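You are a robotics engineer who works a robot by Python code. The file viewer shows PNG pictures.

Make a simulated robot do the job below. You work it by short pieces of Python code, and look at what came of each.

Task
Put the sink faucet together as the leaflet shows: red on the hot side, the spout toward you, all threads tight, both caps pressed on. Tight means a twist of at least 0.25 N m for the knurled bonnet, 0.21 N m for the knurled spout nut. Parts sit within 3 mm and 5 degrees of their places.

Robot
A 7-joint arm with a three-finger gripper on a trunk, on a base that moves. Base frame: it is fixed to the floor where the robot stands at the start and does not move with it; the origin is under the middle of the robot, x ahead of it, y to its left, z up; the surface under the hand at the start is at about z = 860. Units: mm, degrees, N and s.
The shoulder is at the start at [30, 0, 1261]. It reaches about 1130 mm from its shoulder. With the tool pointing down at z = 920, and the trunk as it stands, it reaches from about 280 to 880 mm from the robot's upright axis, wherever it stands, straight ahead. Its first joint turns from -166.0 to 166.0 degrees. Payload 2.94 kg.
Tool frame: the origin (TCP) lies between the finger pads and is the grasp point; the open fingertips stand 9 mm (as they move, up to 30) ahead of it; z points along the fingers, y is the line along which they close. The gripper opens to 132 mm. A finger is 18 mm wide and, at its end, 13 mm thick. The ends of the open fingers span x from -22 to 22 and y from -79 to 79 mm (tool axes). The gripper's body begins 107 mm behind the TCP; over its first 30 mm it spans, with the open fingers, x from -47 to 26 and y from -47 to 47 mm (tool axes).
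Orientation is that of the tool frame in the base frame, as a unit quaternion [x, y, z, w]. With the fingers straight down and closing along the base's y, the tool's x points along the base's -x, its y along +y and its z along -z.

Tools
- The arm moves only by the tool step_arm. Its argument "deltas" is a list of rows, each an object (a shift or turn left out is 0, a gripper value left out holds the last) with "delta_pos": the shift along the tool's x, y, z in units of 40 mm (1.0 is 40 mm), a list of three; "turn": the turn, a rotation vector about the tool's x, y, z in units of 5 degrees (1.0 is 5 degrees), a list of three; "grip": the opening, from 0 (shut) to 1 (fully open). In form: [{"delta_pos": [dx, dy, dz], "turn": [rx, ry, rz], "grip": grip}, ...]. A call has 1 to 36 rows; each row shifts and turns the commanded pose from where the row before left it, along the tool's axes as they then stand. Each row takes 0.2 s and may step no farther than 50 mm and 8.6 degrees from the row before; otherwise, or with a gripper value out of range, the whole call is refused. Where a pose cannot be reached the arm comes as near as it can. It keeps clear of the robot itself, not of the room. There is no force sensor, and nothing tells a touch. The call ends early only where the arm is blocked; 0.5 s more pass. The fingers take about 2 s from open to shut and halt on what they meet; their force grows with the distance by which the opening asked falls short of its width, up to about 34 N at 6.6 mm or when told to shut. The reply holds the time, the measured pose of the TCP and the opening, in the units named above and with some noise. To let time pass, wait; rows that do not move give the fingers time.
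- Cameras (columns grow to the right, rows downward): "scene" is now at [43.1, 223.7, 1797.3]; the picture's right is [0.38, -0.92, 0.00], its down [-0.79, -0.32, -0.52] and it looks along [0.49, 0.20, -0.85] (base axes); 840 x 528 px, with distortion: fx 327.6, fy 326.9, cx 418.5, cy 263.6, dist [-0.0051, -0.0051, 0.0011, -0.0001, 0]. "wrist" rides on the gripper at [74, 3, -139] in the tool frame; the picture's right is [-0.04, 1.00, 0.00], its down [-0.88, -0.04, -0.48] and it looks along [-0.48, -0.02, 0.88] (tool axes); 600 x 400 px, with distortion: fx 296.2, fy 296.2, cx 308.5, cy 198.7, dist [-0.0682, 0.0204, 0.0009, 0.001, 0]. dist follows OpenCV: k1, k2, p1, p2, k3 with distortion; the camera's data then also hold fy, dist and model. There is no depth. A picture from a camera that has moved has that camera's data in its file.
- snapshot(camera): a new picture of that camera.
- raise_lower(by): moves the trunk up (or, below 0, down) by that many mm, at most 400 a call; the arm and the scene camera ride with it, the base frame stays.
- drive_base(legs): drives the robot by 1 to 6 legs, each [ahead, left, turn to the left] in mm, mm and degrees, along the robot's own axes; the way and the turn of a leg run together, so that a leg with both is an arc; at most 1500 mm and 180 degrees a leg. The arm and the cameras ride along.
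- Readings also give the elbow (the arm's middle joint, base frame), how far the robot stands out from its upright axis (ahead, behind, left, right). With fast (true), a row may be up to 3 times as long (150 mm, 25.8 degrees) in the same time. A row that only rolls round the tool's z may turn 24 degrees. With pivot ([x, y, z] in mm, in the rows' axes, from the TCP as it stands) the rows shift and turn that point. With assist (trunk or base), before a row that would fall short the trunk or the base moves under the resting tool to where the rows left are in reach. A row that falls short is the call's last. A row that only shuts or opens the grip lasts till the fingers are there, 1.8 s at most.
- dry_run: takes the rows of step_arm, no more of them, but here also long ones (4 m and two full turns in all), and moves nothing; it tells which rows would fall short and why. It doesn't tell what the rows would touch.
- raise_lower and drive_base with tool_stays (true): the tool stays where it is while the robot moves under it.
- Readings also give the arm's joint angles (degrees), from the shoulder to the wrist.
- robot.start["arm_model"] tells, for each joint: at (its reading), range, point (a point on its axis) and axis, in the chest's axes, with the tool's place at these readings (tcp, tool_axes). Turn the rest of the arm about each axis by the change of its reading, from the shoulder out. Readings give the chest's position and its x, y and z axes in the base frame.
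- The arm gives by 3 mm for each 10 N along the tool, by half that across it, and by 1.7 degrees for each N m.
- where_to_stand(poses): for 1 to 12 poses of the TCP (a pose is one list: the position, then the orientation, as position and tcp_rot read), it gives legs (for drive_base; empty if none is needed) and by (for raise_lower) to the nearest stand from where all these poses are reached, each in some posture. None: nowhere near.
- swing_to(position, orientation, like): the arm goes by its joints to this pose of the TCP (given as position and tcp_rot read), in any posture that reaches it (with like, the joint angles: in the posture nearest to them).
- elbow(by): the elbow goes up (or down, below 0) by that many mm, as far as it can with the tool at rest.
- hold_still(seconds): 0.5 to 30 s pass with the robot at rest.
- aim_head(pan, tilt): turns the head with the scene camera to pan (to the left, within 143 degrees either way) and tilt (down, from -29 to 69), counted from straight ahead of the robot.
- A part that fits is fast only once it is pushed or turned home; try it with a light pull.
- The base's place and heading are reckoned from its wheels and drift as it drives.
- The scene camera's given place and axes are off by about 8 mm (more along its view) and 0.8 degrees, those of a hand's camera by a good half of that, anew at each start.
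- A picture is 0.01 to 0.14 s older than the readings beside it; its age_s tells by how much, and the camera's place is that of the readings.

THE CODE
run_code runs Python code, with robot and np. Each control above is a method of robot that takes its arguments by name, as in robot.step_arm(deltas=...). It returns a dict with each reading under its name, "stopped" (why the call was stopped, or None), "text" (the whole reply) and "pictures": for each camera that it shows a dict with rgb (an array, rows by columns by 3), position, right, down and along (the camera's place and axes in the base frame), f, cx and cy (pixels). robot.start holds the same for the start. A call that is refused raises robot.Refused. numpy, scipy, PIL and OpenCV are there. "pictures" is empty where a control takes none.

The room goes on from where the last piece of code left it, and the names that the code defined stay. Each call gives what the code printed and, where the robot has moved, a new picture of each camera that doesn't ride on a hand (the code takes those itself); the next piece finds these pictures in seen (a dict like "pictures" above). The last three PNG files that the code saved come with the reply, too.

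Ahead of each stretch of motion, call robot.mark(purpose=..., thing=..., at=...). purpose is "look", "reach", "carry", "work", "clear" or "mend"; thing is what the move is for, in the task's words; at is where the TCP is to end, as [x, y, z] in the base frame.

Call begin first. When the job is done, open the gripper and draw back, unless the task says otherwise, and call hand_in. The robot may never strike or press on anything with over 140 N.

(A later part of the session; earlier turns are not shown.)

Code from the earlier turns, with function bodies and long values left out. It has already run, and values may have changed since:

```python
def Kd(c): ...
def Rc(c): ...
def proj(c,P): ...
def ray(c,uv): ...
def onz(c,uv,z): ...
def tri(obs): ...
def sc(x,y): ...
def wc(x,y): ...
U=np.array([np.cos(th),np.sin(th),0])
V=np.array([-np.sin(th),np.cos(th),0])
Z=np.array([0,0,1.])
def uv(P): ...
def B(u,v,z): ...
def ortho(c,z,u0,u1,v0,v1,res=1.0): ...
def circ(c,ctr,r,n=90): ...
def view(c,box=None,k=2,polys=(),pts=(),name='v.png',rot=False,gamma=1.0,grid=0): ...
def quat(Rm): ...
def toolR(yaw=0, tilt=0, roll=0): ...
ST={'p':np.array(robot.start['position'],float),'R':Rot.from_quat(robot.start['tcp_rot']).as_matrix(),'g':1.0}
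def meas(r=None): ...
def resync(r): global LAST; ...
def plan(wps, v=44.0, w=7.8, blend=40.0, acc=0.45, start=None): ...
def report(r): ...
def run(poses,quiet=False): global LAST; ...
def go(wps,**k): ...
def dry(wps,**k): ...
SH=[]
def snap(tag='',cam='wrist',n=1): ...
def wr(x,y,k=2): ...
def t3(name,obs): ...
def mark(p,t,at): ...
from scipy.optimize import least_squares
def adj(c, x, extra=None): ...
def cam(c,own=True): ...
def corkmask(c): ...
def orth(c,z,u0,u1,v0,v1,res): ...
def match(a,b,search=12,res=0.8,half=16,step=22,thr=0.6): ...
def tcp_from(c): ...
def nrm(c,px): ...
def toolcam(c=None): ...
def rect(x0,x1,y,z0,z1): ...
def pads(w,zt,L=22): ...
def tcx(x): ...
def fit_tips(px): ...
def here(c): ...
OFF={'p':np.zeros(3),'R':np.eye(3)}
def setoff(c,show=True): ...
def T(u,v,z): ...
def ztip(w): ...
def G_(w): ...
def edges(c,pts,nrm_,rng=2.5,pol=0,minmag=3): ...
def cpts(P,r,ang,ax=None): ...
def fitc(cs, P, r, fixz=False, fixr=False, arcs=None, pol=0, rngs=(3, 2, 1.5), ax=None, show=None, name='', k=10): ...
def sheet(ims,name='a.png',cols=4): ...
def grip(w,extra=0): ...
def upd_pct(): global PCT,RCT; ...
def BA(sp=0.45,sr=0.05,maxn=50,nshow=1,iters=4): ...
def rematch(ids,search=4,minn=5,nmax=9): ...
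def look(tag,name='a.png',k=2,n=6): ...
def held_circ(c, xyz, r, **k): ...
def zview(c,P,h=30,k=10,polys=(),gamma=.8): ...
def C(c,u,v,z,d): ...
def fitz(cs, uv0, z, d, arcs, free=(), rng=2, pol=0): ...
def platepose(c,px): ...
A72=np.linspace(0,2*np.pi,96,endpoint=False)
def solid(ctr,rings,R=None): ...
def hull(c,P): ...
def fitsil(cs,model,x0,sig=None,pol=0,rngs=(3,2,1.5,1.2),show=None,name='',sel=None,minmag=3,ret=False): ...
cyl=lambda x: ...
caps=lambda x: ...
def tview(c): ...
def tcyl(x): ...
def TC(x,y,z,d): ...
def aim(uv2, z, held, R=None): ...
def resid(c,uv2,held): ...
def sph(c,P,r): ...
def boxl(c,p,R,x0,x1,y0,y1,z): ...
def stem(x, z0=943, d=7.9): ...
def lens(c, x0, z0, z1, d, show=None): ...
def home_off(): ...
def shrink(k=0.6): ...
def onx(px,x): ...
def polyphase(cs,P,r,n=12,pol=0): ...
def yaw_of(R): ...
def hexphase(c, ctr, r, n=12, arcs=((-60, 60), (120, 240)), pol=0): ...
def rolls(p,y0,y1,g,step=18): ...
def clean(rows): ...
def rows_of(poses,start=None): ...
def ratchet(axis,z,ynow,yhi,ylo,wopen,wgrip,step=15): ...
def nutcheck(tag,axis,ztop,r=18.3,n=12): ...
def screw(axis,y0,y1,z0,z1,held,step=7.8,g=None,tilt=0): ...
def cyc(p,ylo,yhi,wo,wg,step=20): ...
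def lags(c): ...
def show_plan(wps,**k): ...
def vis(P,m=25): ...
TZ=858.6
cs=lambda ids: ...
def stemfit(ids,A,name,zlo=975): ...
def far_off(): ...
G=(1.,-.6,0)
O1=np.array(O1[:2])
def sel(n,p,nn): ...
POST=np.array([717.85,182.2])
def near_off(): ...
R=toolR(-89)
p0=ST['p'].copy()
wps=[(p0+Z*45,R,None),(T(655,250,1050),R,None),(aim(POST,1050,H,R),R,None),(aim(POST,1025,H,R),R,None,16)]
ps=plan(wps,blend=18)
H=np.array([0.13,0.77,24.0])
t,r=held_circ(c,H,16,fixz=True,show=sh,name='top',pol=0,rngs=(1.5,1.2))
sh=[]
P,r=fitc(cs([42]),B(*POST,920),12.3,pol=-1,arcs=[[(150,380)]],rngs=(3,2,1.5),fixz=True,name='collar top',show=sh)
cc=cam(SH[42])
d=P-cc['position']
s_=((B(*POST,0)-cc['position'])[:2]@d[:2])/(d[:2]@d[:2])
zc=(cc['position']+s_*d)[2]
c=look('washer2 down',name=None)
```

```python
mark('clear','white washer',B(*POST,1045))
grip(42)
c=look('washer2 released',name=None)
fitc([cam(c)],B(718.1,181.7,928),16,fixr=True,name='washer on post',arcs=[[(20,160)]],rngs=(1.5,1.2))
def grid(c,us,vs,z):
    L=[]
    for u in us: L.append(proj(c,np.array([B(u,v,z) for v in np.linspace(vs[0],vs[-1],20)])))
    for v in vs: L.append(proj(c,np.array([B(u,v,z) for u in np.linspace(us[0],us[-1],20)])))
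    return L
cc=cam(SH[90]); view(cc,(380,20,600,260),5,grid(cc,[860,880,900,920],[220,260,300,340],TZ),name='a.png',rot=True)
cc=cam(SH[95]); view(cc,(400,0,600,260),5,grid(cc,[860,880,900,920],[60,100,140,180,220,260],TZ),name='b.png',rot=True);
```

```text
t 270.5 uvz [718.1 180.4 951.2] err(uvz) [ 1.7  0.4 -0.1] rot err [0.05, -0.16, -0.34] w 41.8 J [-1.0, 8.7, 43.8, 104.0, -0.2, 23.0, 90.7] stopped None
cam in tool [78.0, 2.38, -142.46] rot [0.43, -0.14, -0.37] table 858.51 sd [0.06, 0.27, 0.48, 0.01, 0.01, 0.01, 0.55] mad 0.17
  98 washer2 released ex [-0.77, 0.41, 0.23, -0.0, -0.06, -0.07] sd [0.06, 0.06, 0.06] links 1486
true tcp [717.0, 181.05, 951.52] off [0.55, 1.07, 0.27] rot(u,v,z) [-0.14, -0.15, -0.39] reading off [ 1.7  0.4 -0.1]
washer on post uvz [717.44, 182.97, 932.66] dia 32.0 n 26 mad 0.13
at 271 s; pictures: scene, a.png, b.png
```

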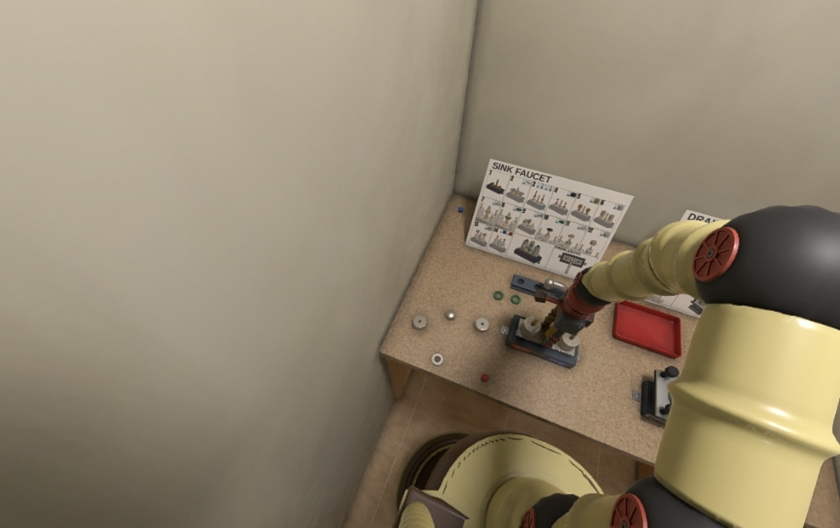

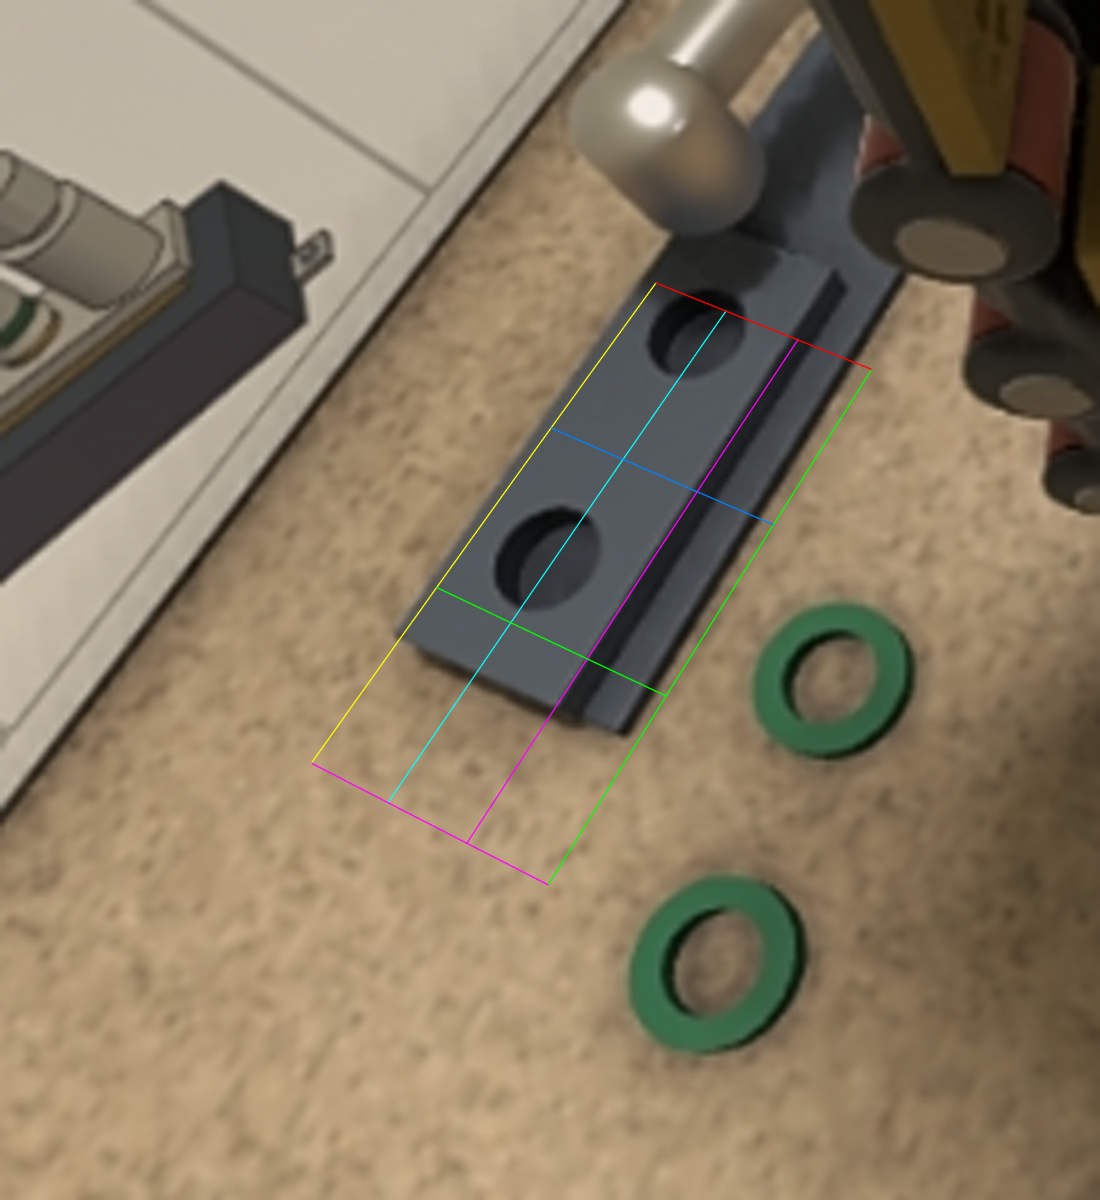

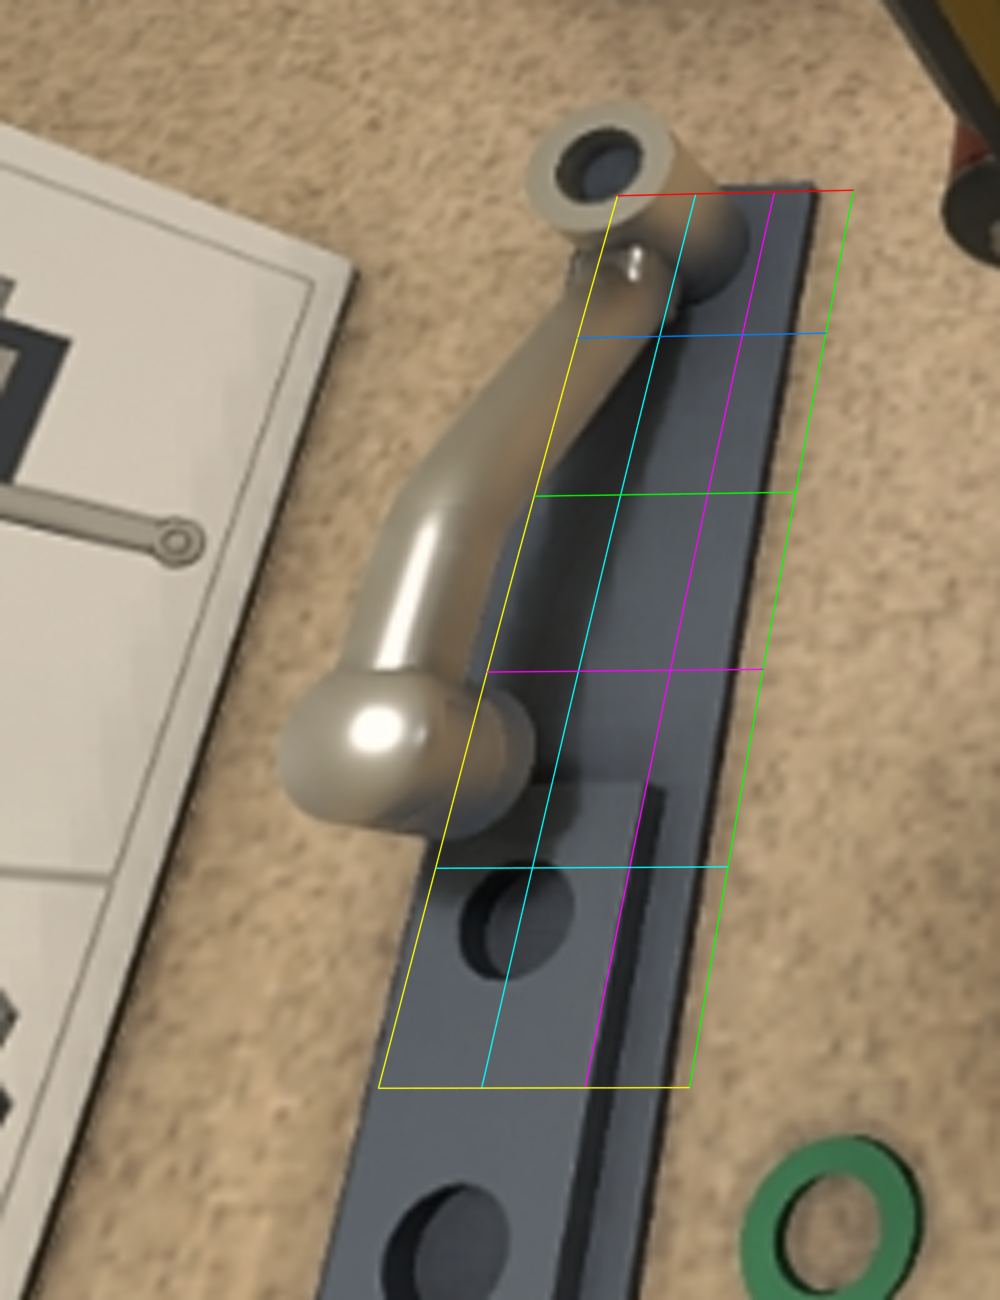

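```python
view(SH[98],(200,80,430,280),4,name='b.png',rot=True,gamma=.7)
home_off(); OFF['p']=B(0.6,2.3,-0.6)-B(0,0,0)
mark('reach','green O-ring',B(*O1,889.3))
R=toolR(-89)
wps=[(ST['p']+Z*96,R,None),(T(775,265,1042),R,None),(T(*O1,935),R,G_(42)),(aim(O1,890.3,(0,0.6,25),R),R,G_(41),18)]
ps=plan(wps,blend=22); print([np.round(uv(q[0])).tolist() for q in ps]); run(ps)
c=look('at oring1',k=2)
x=fitsil([cam(c)],cyl,[*O1,TZ,864.4,30.8],sig=[50,50,.01,.01,.1],name='o1',pol=G)
resid(c,x[:2],(0,0.6,25));
```

```text
[[716.0, 180.0, 969.0], [716.0, 180.0, 1005.0], [721.0, 186.0, 1043.0], [744.0, 219.0, 1045.0], [766.0, 251.0, 1043.0], [784.0, 278.0, 1020.0], [797.0, 300.0, 989.0], [810.0, 321.0, 957.0], [818.0, 335.0, 929.0], [819.0, 336.0, 913.0], [819.0, 336.0, 898.0], [818.0, 336.0, 891.0]]
t 273.6 uvz [819.7 340.3 890.1] err(uvz) [ 1.3  4.1 -0.8] rot err [-0.21, -0.15, -0.44] w 40.8 J [-16.9, 28.8, 38.8, 83.4, -0.1, 28.8, 106.4] stopped None
cam in tool [77.99, 2.38, -142.46] rot [0.43, -0.14, -0.37] table 858.5 sd [0.06, 0.27, 0.48, 0.01, 0.01, 0.01, 0.55] mad 0.17
  99 at oring1 ex [0.71, -0.39, -0.17, 0.03, 0.09, 0.03] sd [0.08, 0.07, 0.06] links 778
true tcp [819.92, 339.45, 890.48] off [1.51, 3.18, -0.42] rot(u,v,z) [-0.14, 0.15, -0.34] reading off [ 1.3  4.1 -0.8]
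o1 [819.51, 338.48, 858.6, 864.4, 30.83] n 158 mad 0.07
held point at [820.46, 339.39, 865.48] miss [0.95, 0.92]
at 274 s; pictures: scene, b.png, a.png
```

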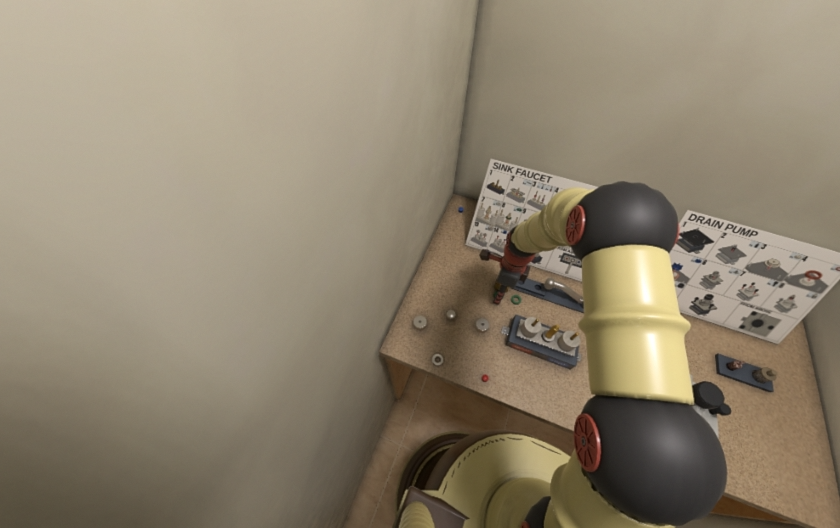

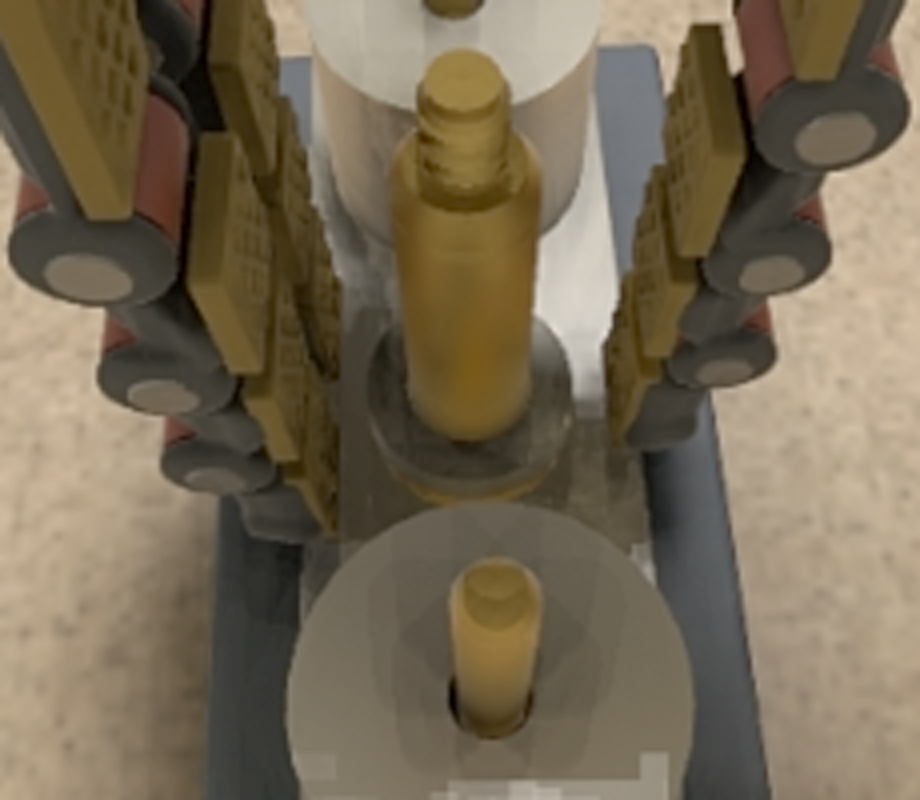

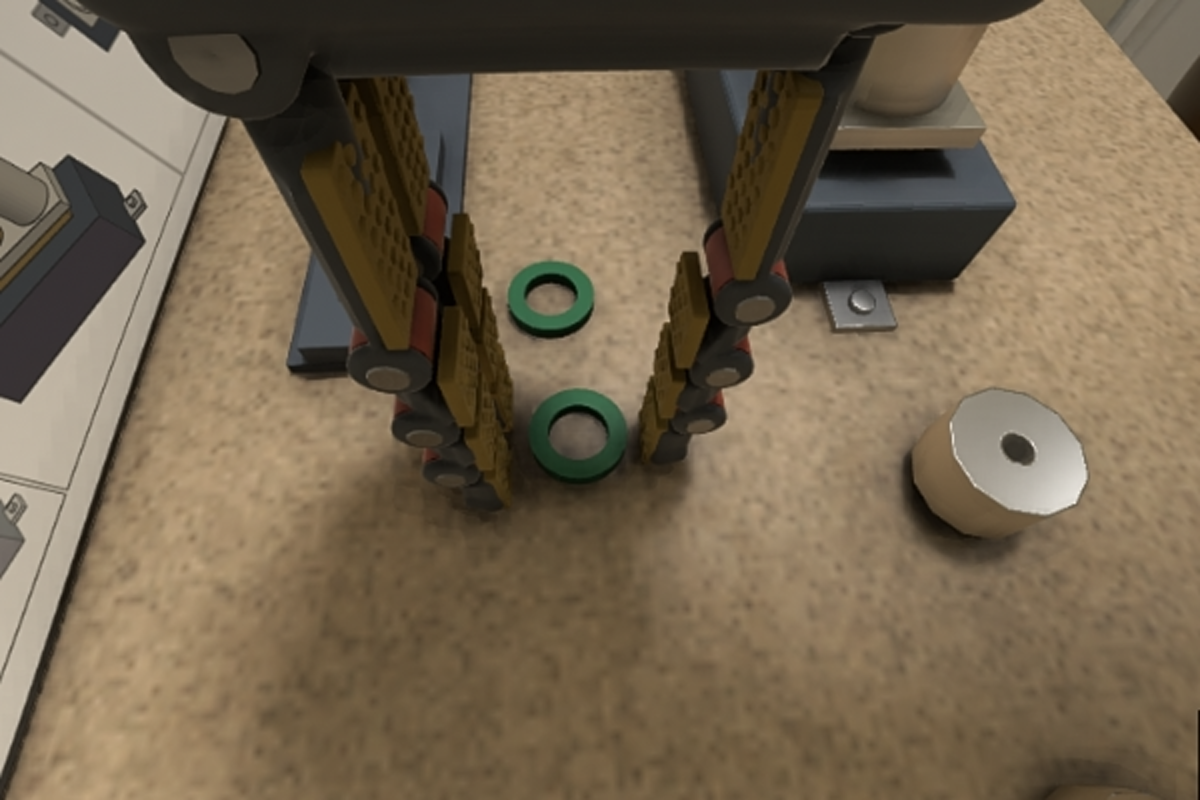

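```python
pp=aim(O1,889.3,(0,0.6,25))
run([(pp,ST['R'],G_(36)),(pp,ST['R'],G_(25.5))])
c=look('oring1 held',name=None)
zt=here(c)[0][2]-864.3
sh=[]
x=fitsil([tview(c)],tcyl,[0,0.6,zt,zt+5.7,30.8],sig=[5,5,.05,.05,.2],show=sh,name='sil',pol=G)
H=np.array([x[0]*.3,0.6,zt])
near_off(); OFF['p']=B(0.7,1.8,0.2)-B(0,0,0)
mark('carry','green O-ring onto the post',B(*POST,959))
R=toolR(-89); p0=ST['p'].copy()
wps=[(p0+Z*45,R,None),(T(775,255,1050),R,None),(aim(POST,1050,H,R),R,None),(aim(POST,1024,H,R),R,None,16)]
ps=plan(wps,blend=18); run(ps)
c=look('oring1 over post',k=2)
x=fitsil([tview(c)],tcyl,[*H[:2],zt,zt+5.7,30.8],sig=[5,5,.05,.05,.2],show=sh,name='sil',pol=G)
lens(c,x[:2],zt+5.7,zt,19,show=sh)
resid(c,POST,[x[0],x[1],zt]); sheet(sh,'b.png')
```

```text
t 274.3 uvz [819.5 337.9 889.9] err(uvz) [2.  2.5 0.2] rot err [-0.3, 0.16, -0.44] w 30.0 J [-16.8, 28.8, 38.8, 83.5, -0.2, 28.9, 106.4] stopped None
cam in tool [77.99, 2.37, -142.46] rot [0.43, -0.14, -0.37] table 858.5 sd [0.06, 0.27, 0.48, 0.01, 0.01, 0.01, 0.55] mad 0.17
  100 oring1 held ex [-0.39, 0.03, 0.15, 0.05, -0.06, 0.05] sd [0.08, 0.07, 0.06] links 897
true tcp [818.97, 338.28, 890.05] off [1.42, 2.9, 0.33] rot(u,v,z) [-0.18, 0.22, -0.36] reading off [2.  2.5 0.2]
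sil [-0.08, 0.55, 25.75, 31.45, 30.89] n 141 mad 0.11
t 276.8 uvz [ 716.4  183.4 1022.8] err(uvz) [-0.1  2.9 -1. ] rot err [-0.11, -0.2, -0.34] w 30.0 J [-1.3, 2.0, 39.6, 106.9, -0.3, 31.3, 91.0] stopped None
cam in tool [77.99, 2.38, -142.46] rot [0.43, -0.14, -0.37] table 858.5 sd [0.06, 0.27, 0.48, 0.01, 0.01, 0.01, 0.55] mad 0.17
  101 oring1 over post ex [-0.33, 0.33, 0.19, -0.07, 0.03, 0.0] sd [0.08, 0.07, 0.07] links 1793
true tcp [716.65, 183.42, 1023.6] off [0.09, 2.92, -0.2] rot(u,v,z) [-0.24, -0.07, -0.33] reading off [-0.1  2.9 -1. ]
sil [-0.11, 0.56, 25.75, 31.45, 30.77] n 158 mad 0.12
bore [-1.31, 0.4] dia 16.85 mad 0.11
held point at [717.25, 183.2, 997.85] miss [-0.6, 1.0]
at 277 s; pictures: scene, a.png, b.png
```

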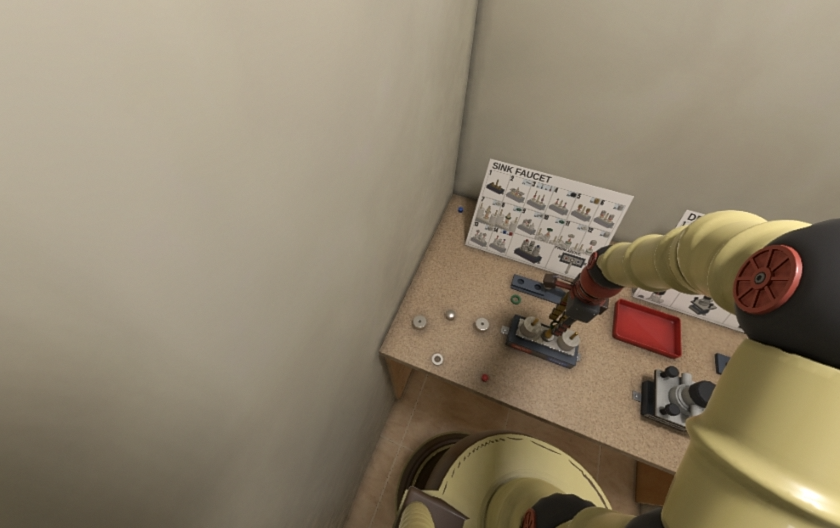

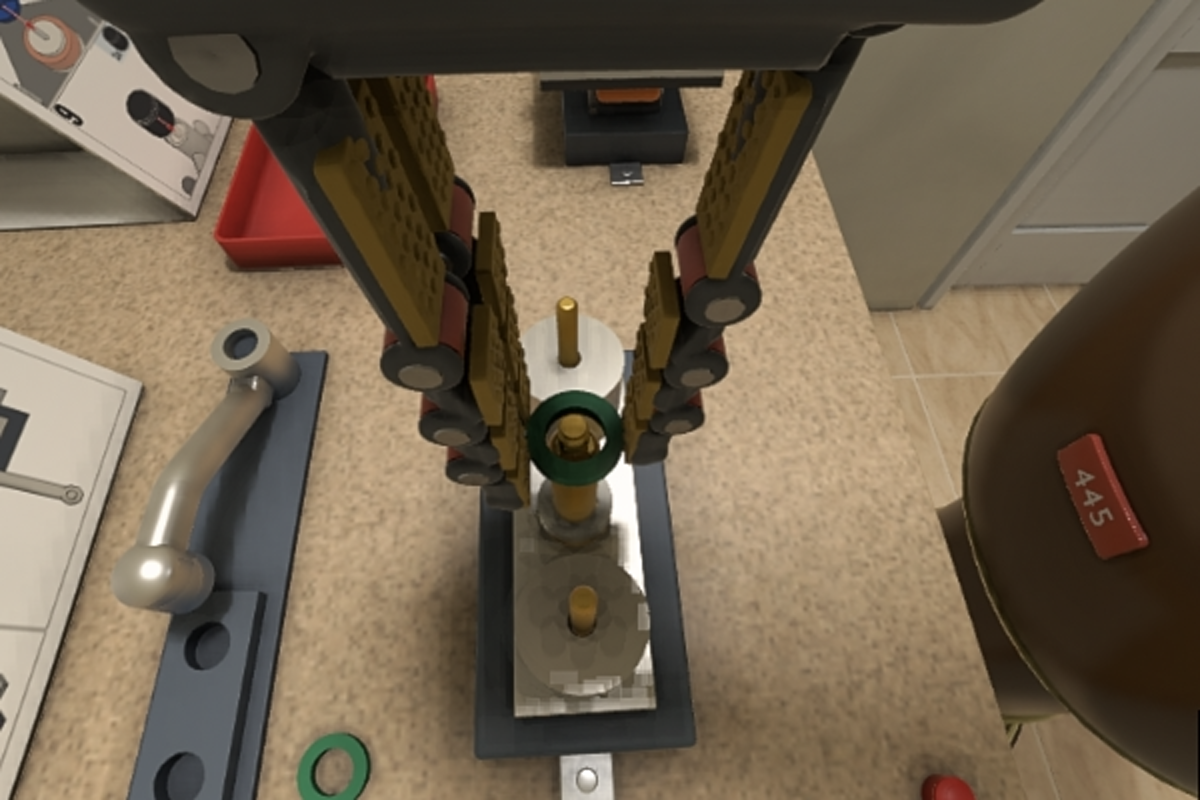

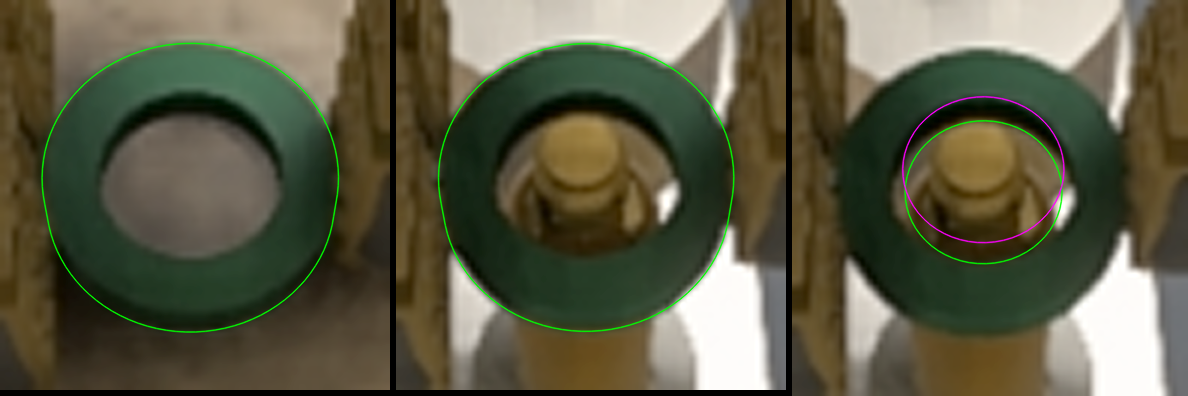

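```python
H=np.array([-0.1,0.56,25.75]); shrink(0.8)
go([(aim(POST,1021.5,H),None,None,4),(aim(POST,1007,H),None,None,7)],blend=1)
c=look('oring1 entering',name=None); sh=[]
x=fitsil([tview(c)],tcyl,[*H[:2],zt,zt+5.7,30.8],sig=[5,5,.05,.05,.2],show=sh,name='sil',pol=G)
resid(c,POST,H); view(c,(230,100,400,250),6,name='a.png',rot=True,gamma=.7);
```

```text
t 277.9 uvz [ 718.2  182.4 1007.1] err(uvz) [ 1.1  2.9 -0.1] rot err [-0.2, 0.11, -0.34] w 30.0 J [-1.2, 3.6, 40.5, 106.1, -0.2, 29.7, 90.8] stopped None
cam in tool [77.99, 2.37, -142.46] rot [0.42, -0.14, -0.37] table 858.5 sd [0.06, 0.27, 0.48, 0.01, 0.01, 0.01, 0.55] mad 0.17
  102 oring1 entering ex [-0.13, -0.31, 0.38, -0.01, -0.16, -0.04] sd [0.07, 0.07, 0.06] links 1897
true tcp [717.95, 182.02, 1007.4] off [0.89, 2.5, 0.16] rot(u,v,z) [-0.2, 0.06, -0.35] reading off [ 1.1  2.9 -0.1]
sil [-0.14, 0.53, 25.75, 31.46, 30.8] n 154 mad 0.13
held point at [718.49, 181.84, 981.65] miss [0.64, -0.36]
at 278 s; pictures: scene, a.png
```

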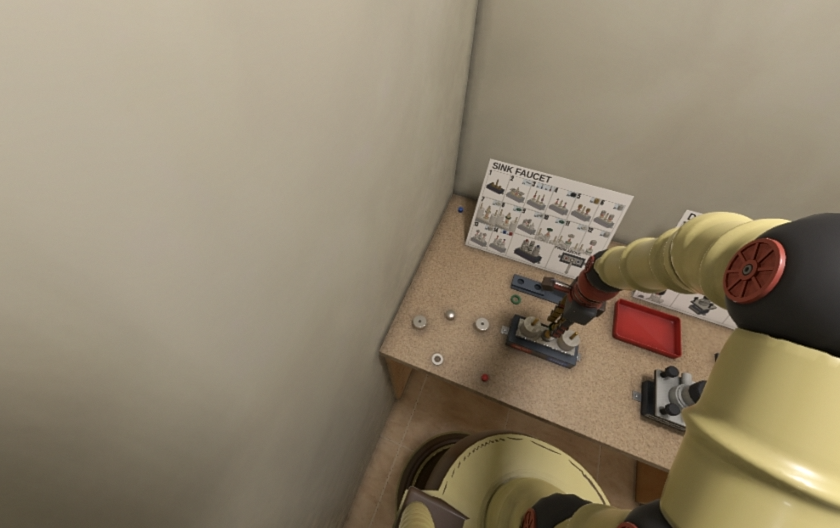

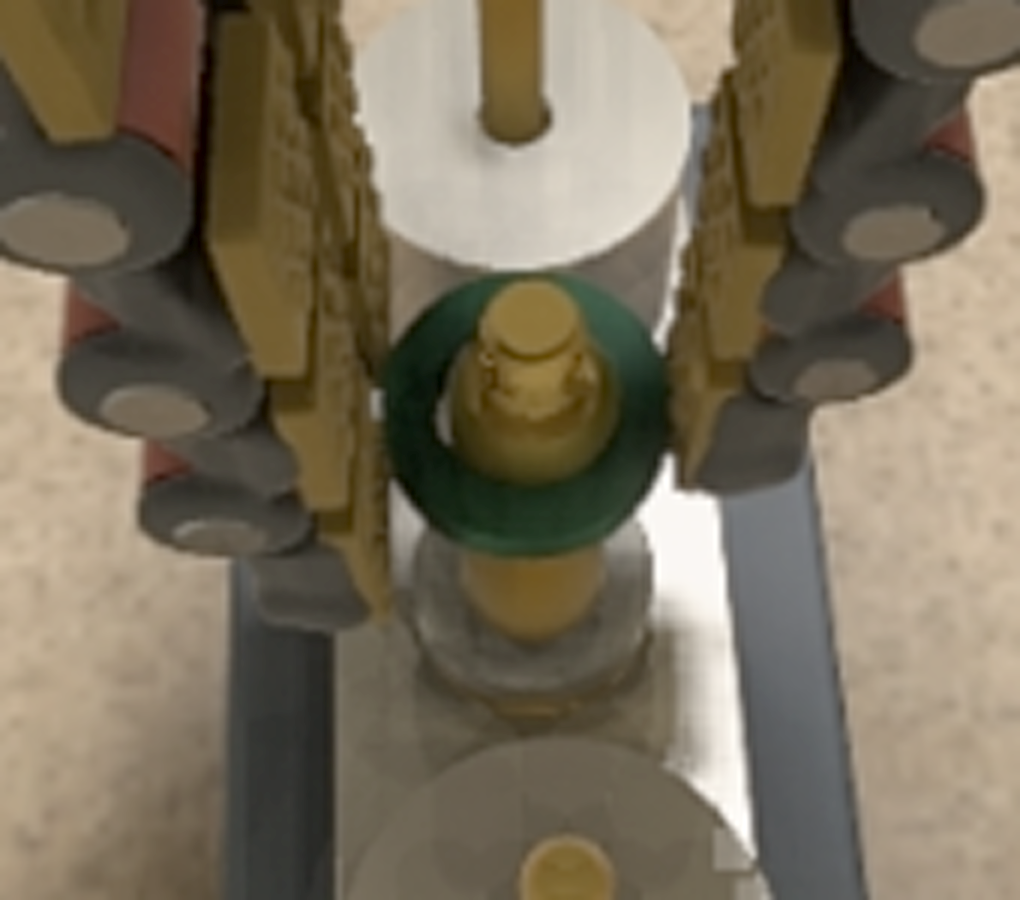

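```python
shrink(0.85); OFF['p']+=B(0.1,-0.4,0.2)-B(0,0,0)
go([(aim(POST,959.8,H),None,None,15)])
c=look('oring1 down',name=None); sh=[]
x=fitsil([tview(c)],tcyl,[*H[:2],zt,zt+5.7,30.8],sig=[5,5,.05,.05,.2],show=sh,name='sil',pol=G)
resid(c,POST,H); view(c,(200,80,430,280),5,name='a.png',rot=True,gamma=.7);
```

```text
t 279.2 uvz [718.2 181.7 961.4] err(uvz) [1.9 1.4 1.9] rot err [-0.26, 0.01, -0.34] w 30.0 J [-1.2, 8.0, 43.4, 104.2, -0.4, 24.2, 91.0] stopped None
cam in tool [77.99, 2.37, -142.46] rot [0.42, -0.14, -0.37] table 858.51 sd [0.06, 0.27, 0.48, 0.01, 0.01, 0.01, 0.55] mad 0.16
  103 oring1 down ex [-0.34, -0.36, -0.35, 0.03, -0.08, -0.03] sd [0.06, 0.06, 0.05] links 1738
true tcp [717.92, 182.11, 960.45] off [1.55, 1.86, 0.93] rot(u,v,z) [-0.2, -0.03, -0.37] reading off [1.9 1.4 1.9]
sil [-0.04, 0.49, 25.75, 31.45, 30.77] n 124 mad 0.14
held point at [718.49, 181.93, 934.7] miss [0.64, -0.27]
at 279 s; pictures: scene, a.png
```

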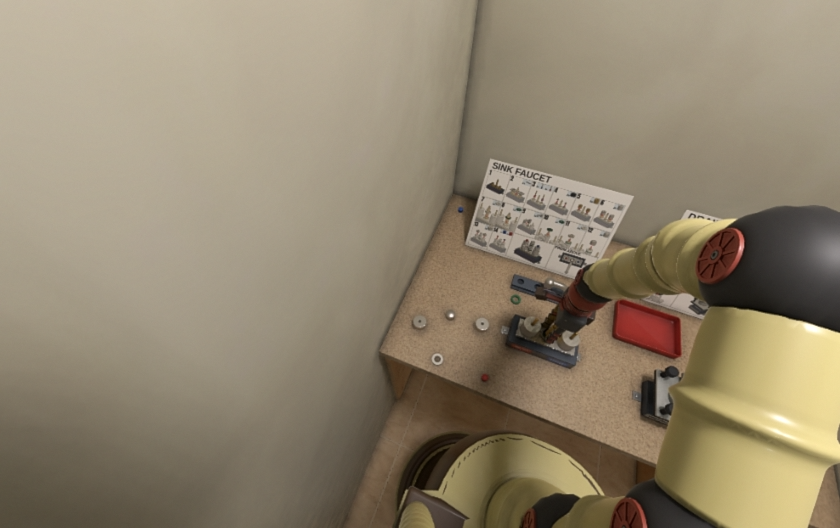

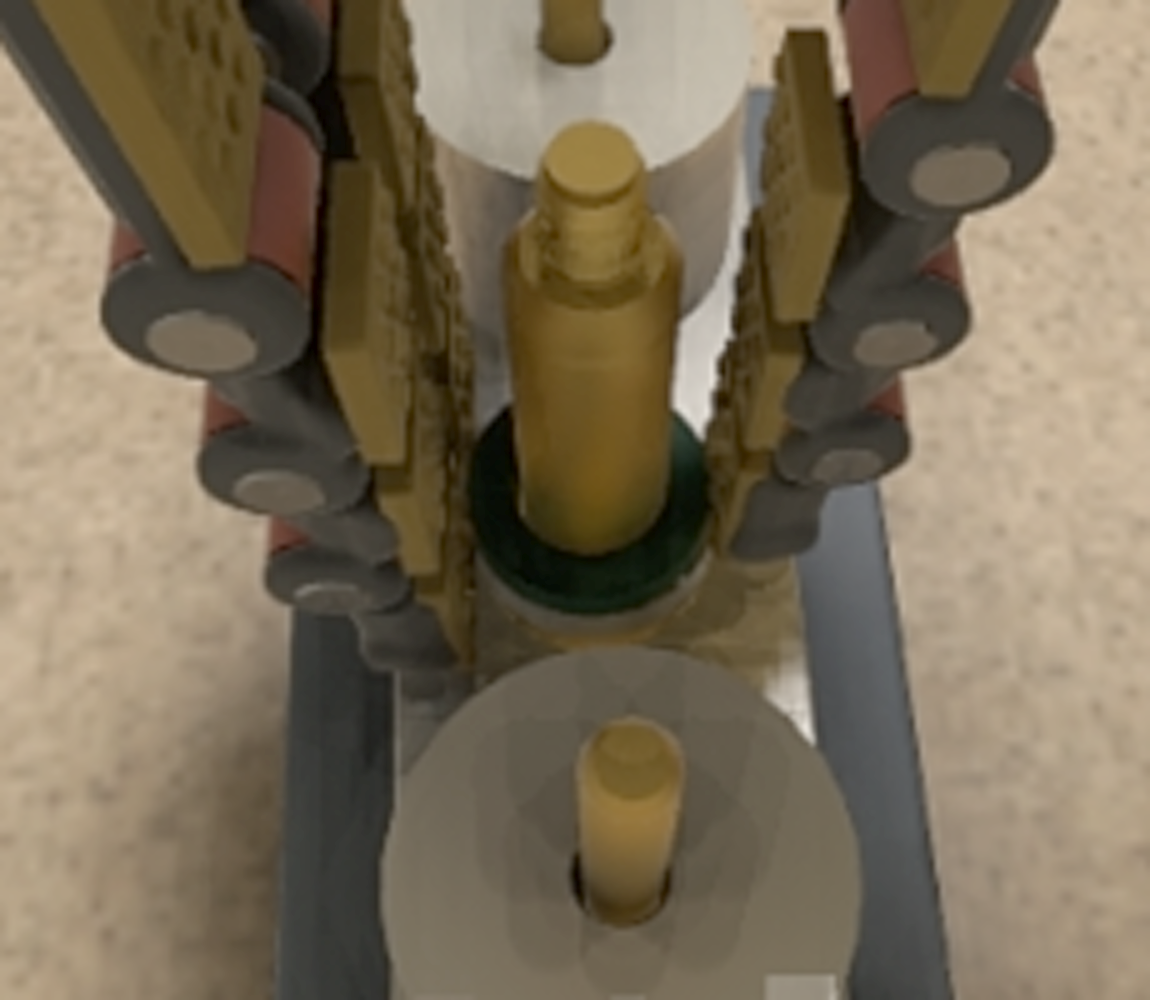

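```python
mark('clear','green O-ring',B(*POST,1045))
grip(41)
c=look('oring1 released',name=None)
x=fitsil([cam(c)],cyl,[*POST,928.6,934.3,30.8],sig=[5,5,3,3,.1],name='ring on post',pol=G)
print([v for v in vis(B(896.6,81.3,900)) ])
sh=[]
for i in (42,76,84,95,3,4,6,7,8,9,10,11): 
    try: sh.append(zview(cam(SH[i]),B(894,145,905),100,2))
    except Exception as e: print(i,e)
sheet(sh,'a.png',4)
```

```text
t 280.3 uvz [718.3 181.5 961.4] err(uvz) [2.  1.3 1.9] rot err [-0.26, 0.01, -0.34] w 40.8 J [-1.2, 8.0, 43.4, 104.2, -0.6, 24.3, 91.2] stopped None
cam in tool [78.0, 2.36, -142.46] rot [0.42, -0.14, -0.37] table 858.52 sd [0.06, 0.27, 0.48, 0.01, 0.01, 0.01, 0.55] mad 0.16
  104 oring1 released ex [-0.42, -0.28, -0.41, -0.01, -0.11, -0.02] sd [0.06, 0.06, 0.06] links 1844
true tcp [718.04, 181.93, 960.44] off [1.67, 1.67, 0.92] rot(u,v,z) [-0.3, -0.01, -0.35] reading off [2.  1.3 1.9]
ring on post [718.34, 182.47, 929.76, 935.23, 30.81] n 126 mad 0.18
[(2, 468, 158, 57), (4, 469, 159, 58), (5, 452, 258, 265), (6, 436, 428, 225), (10, 380, 467, 216), (11, 331, 503, 258), (12, 316, 516, 275), (13, 318, 518, 271), (14, 365, 290, 319), (16, 379, 451, 299), (17, 375, 454, 307), (18, 365, 461, 319), (19, 363, 462, 321), (20, 312, 264, 300), (21, 278, 257, 350), (22, 334, 461, 258), (23, 318, 472, 276), (27, 428, 200, 265), (28, 404, 193, 279), (29, 395, 188, 289), (30, 370, 176, 316), (33, 377, 271, 277), (34, 366, 270, 286), (35, 347, 116, 315), (36, 329, 91, 350), (42, 335, 37, 183), (43, 380, 331, 347), (55, 366, 468, 306), (56, 360, 499, 286), (57, 354, 523, 265), (60, 374, 398, 251), (61, 359, 402, 265), (62, 343, 408, 280), (63, 338, 410, 286), (69, 273, 557, 39), (71, 305, 521, 199), (72, 296, 542, 157), (73, 282, 558, 95), (74, 282, 558, 95), (75, 277, 560, 67),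 (76, 277, 560, 67), (78, 373, 419, 330), (79, 360, 497, 287), (80, 343, 564, 225), (81, 342, 567, 223), (84, 354, 449, 232), (85, 342, 455, 244), (86, 321, 469, 263), (87, 320, 470, 264), (90, 401, 400, 303), (91, 375, 410, 335), (92, 374, 410, 335), (95, 368, 478, 224), (96, 353, 486, 234), (97, 318, 516, 268), (98, 317, 517, 268), (101, 367, 477, 225), (102, 354, 484, 233), (103, 323, 510, 263), (104, 323, 510, 262)]
7 OpenCV(4.12.0) /io/opencv/modules/imgproc/src/resize.cpp:4208: error: (-215:Assertion failed) !ssize.empty() in function 'resize'

8 OpenCV(4.12.0) /io/opencv/modules/imgproc/src/resize.cpp:4208: error: (-215:Assertion failed) !ssize.empty() in function 'resize'

9 OpenCV(4.12.0) /io/opencv/modules/imgproc/src/resize.cpp:4208: error: (-215:Assertion failed) !ssize.empty() in function 'resize'
at 280 s; pictures: scene, a.png
```

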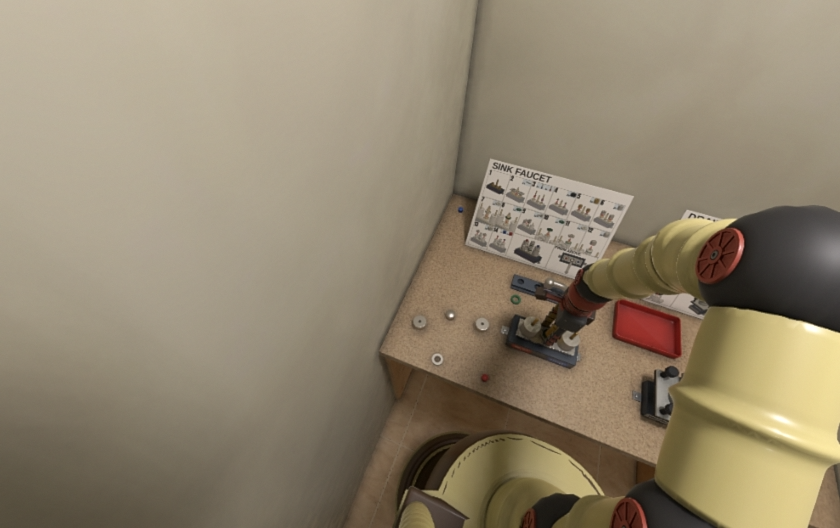

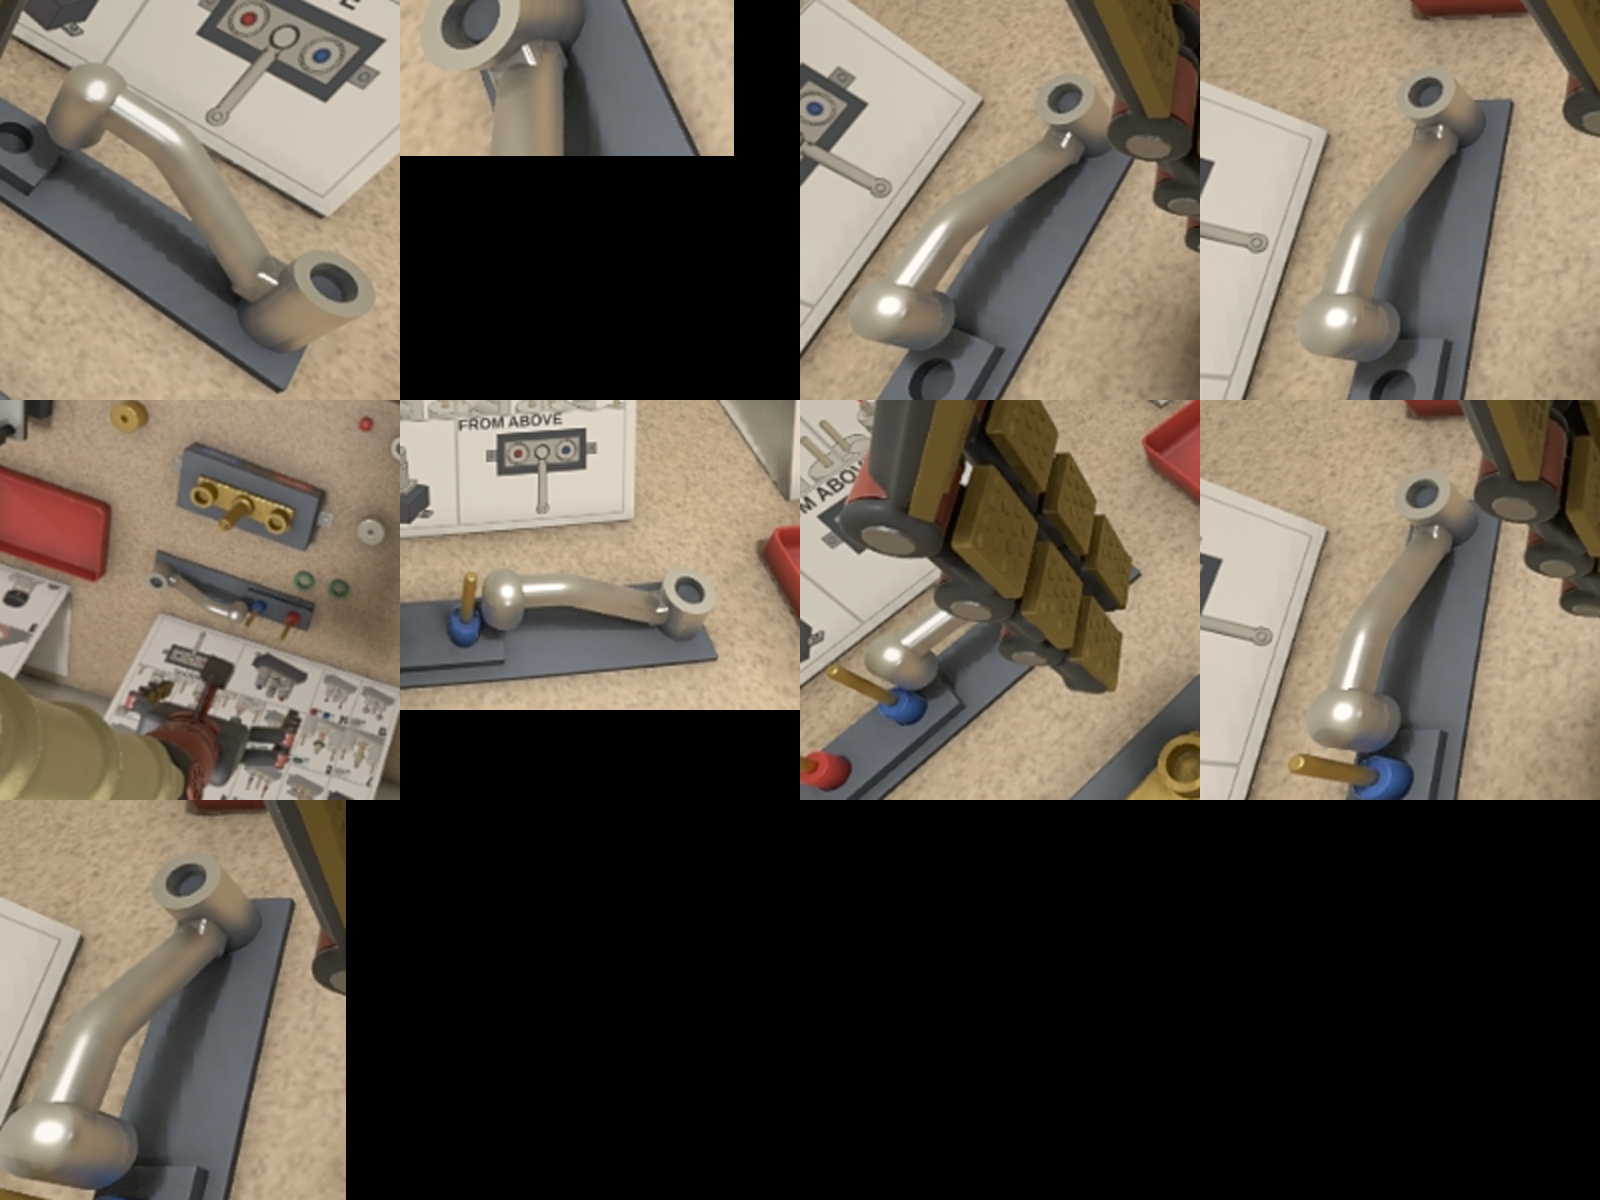

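```python
sh=[]
ids=[42,76,84,95,103,4,71]
Ph,rh=fitc(cs(ids),B(896.6,81.3,902.5),15.5,name='hub top outer',show=sh,rngs=(3,2,1.5))
Pi,ri=fitc(cs(ids),Ph,9.4,name='hub top inner',show=sh,pol=1,rngs=(3,2,1.5))
sheet(sh,'a.png',7); sh=[]
q=uv(Ph)
def hubm(x): return np.vstack([cpts(B(x[0],x[1],x[2]),x[6]/2,A72),cpts(B(x[3],x[4],x[5]),x[6]/2,A72)])
x=fitsil(cs([42,95,103,71,4,76]),hubm,[q[0],q[1],q[2],q[0],q[1],863,2*rh],sig=[.1,.1,.1,5,5,5,.1],show=sh,name='hub',rngs=(3,2,1.5))
def headm(x):
    r=x[4]/2; a=np.radians(np.arange(0,91,10))
    return solid(B(x[0],x[1],0),[(x[2],r)]+[(x[3]-r*x[5]+r*x[5]*np.sin(t),r*np.cos(t)) for t in a])
xh=fitsil(cs([42,95,103,84,90,4]),headm,[891.9,208.4,897,933,26.5,1],sig=[5,5,5,5,3,.3],show=sh,name='head',rngs=(3,2,1.5))
sheet(sh,'b.png',6)
```

```text
hub top outer uvz [895.33, 82.68, 905.36] dia 32.56 n 492 mad 0.35
hub top inner uvz [895.19, 82.79, 905.49] dia 19.08 n 506 mad 0.17
hub [895.33, 82.35, 905.71, 895.22, 80.88, 865.33, 31.89] n 860 mad 0.23
head [892.32, 208.12, 901.44, 938.48, 26.76, 1.87] n 526 mad 0.29
at 280 s; pictures: none, as the robot has not moved
```

```python
sheet(sh,'d.png',6)
sh2=[]
for i in (42,76,95,103,4,71):
    cc=cam(SH[i]); sh2.append(zview(cc,Ph,32,6,[C(cc,*uv(Ph),2*rh),C(cc,*uv(Pi),2*ri)]))
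sheet(sh2,'e.png',3)
```

```text
at 280 s; pictures: e.png
```

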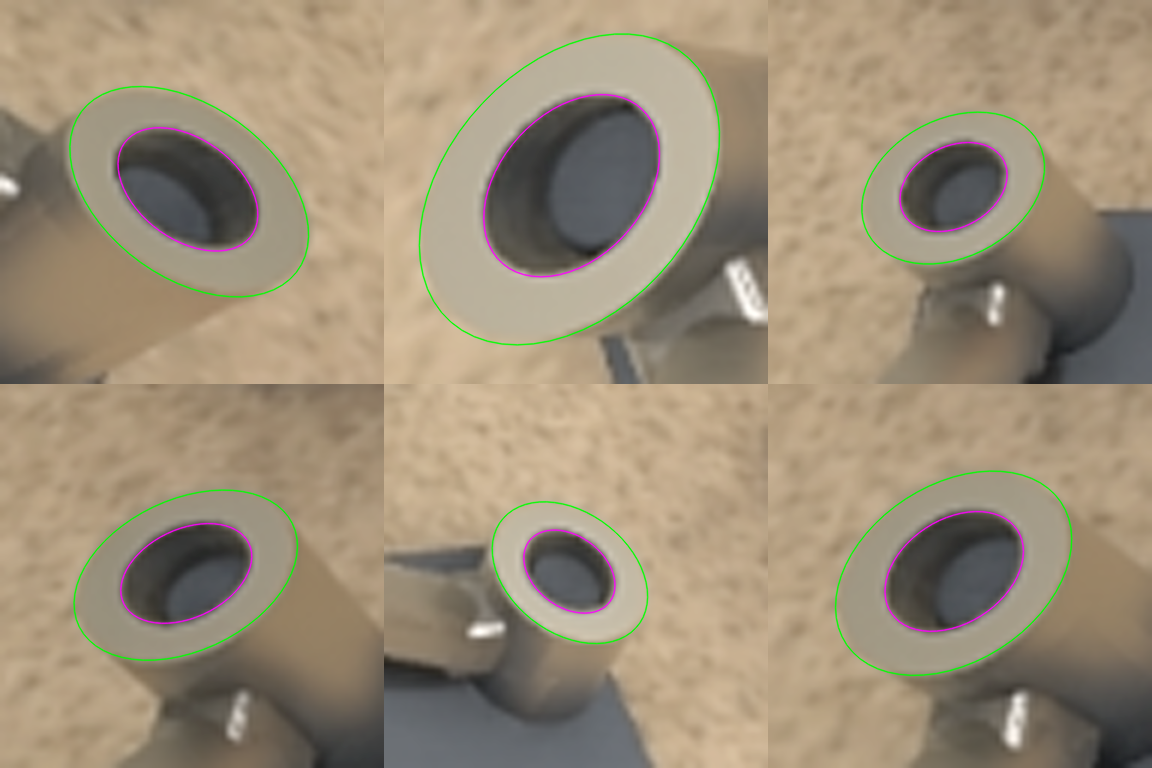

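View /tmp/d.png

```text
The path /tmp/d.png does not exist. Please provide a valid path.
```

```python
import os; print(os.getcwd())
def fit_ring3(cams,P,radii,pols,n0=(0,0),rngs=(2,1.5,1.2),name=''):
    # concentric circles in one plane with a free normal (lean toward U, toward V in deg)
    x=np.r_[P,np.radians(n0),radii]
    def axes(x):
        n=Z+np.tan(x[3])*U+np.tan(x[4])*V; n/=np.linalg.norm(n); e1=U-(U@n)*n; e1/=np.linalg.norm(e1); return e1,np.cross(n,e1)
    ang=np.radians(np.arange(0,360,4.))
    for rg in rngs:
        obs=[]
        for c in cams:
            for k,pol in enumerate(pols):
                p=proj(c,cpts(x[:3],x[5+k],ang,axes(x))); t=proj(c,cpts(x[:3],x[5+k],ang+.01,axes(x)))-p; t/=np.linalg.norm(t,axis=1)[:,None]
                nn=np.c_[t[:,1],-t[:,0]]; nn*=np.sign(((p-proj(c,x[:3]))*nn).sum(1))[:,None]; e,ok=edges(c,p,nn,rg,pol); obs.append((c,k,ang[ok],e[ok],nn[ok]))
        s=least_squares(lambda x:np.concatenate([((proj(c,cpts(x[:3],x[5+k],a,axes(x)))-e)*nn).sum(1) for c,k,a,e,nn in obs]),x,loss='cauchy',f_scale=.2); x=s.x
    print(name,np.round(uv(x[:3]),2).tolist(),'lean',np.round(np.degrees(x[3:5]),2).tolist(),'dia',np.round(2*x[5:],2).tolist(),'mad',np.median(np.abs(s.fun)).round(2)); return x
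BLUE=(-0.5,0,1.)
xr=fit_ring3(cs([42,76,84,95,103,4,71,69,73]),Pi,[16,9.5],[(0.6,0,-1.),1],name='hub top')
sheet(sh,'f.png',6)
```

```text
/workdir/runs/start0
hub top [895.14, 82.77, 905.52] lean [-0.3, 3.66] dia [31.83, 18.83] mad 0.12
at 280 s; pictures: none, as the robot has not moved
```

```python
sheet(sh,'a.png',4)
```

```text
at 280 s; pictures: a.png
```

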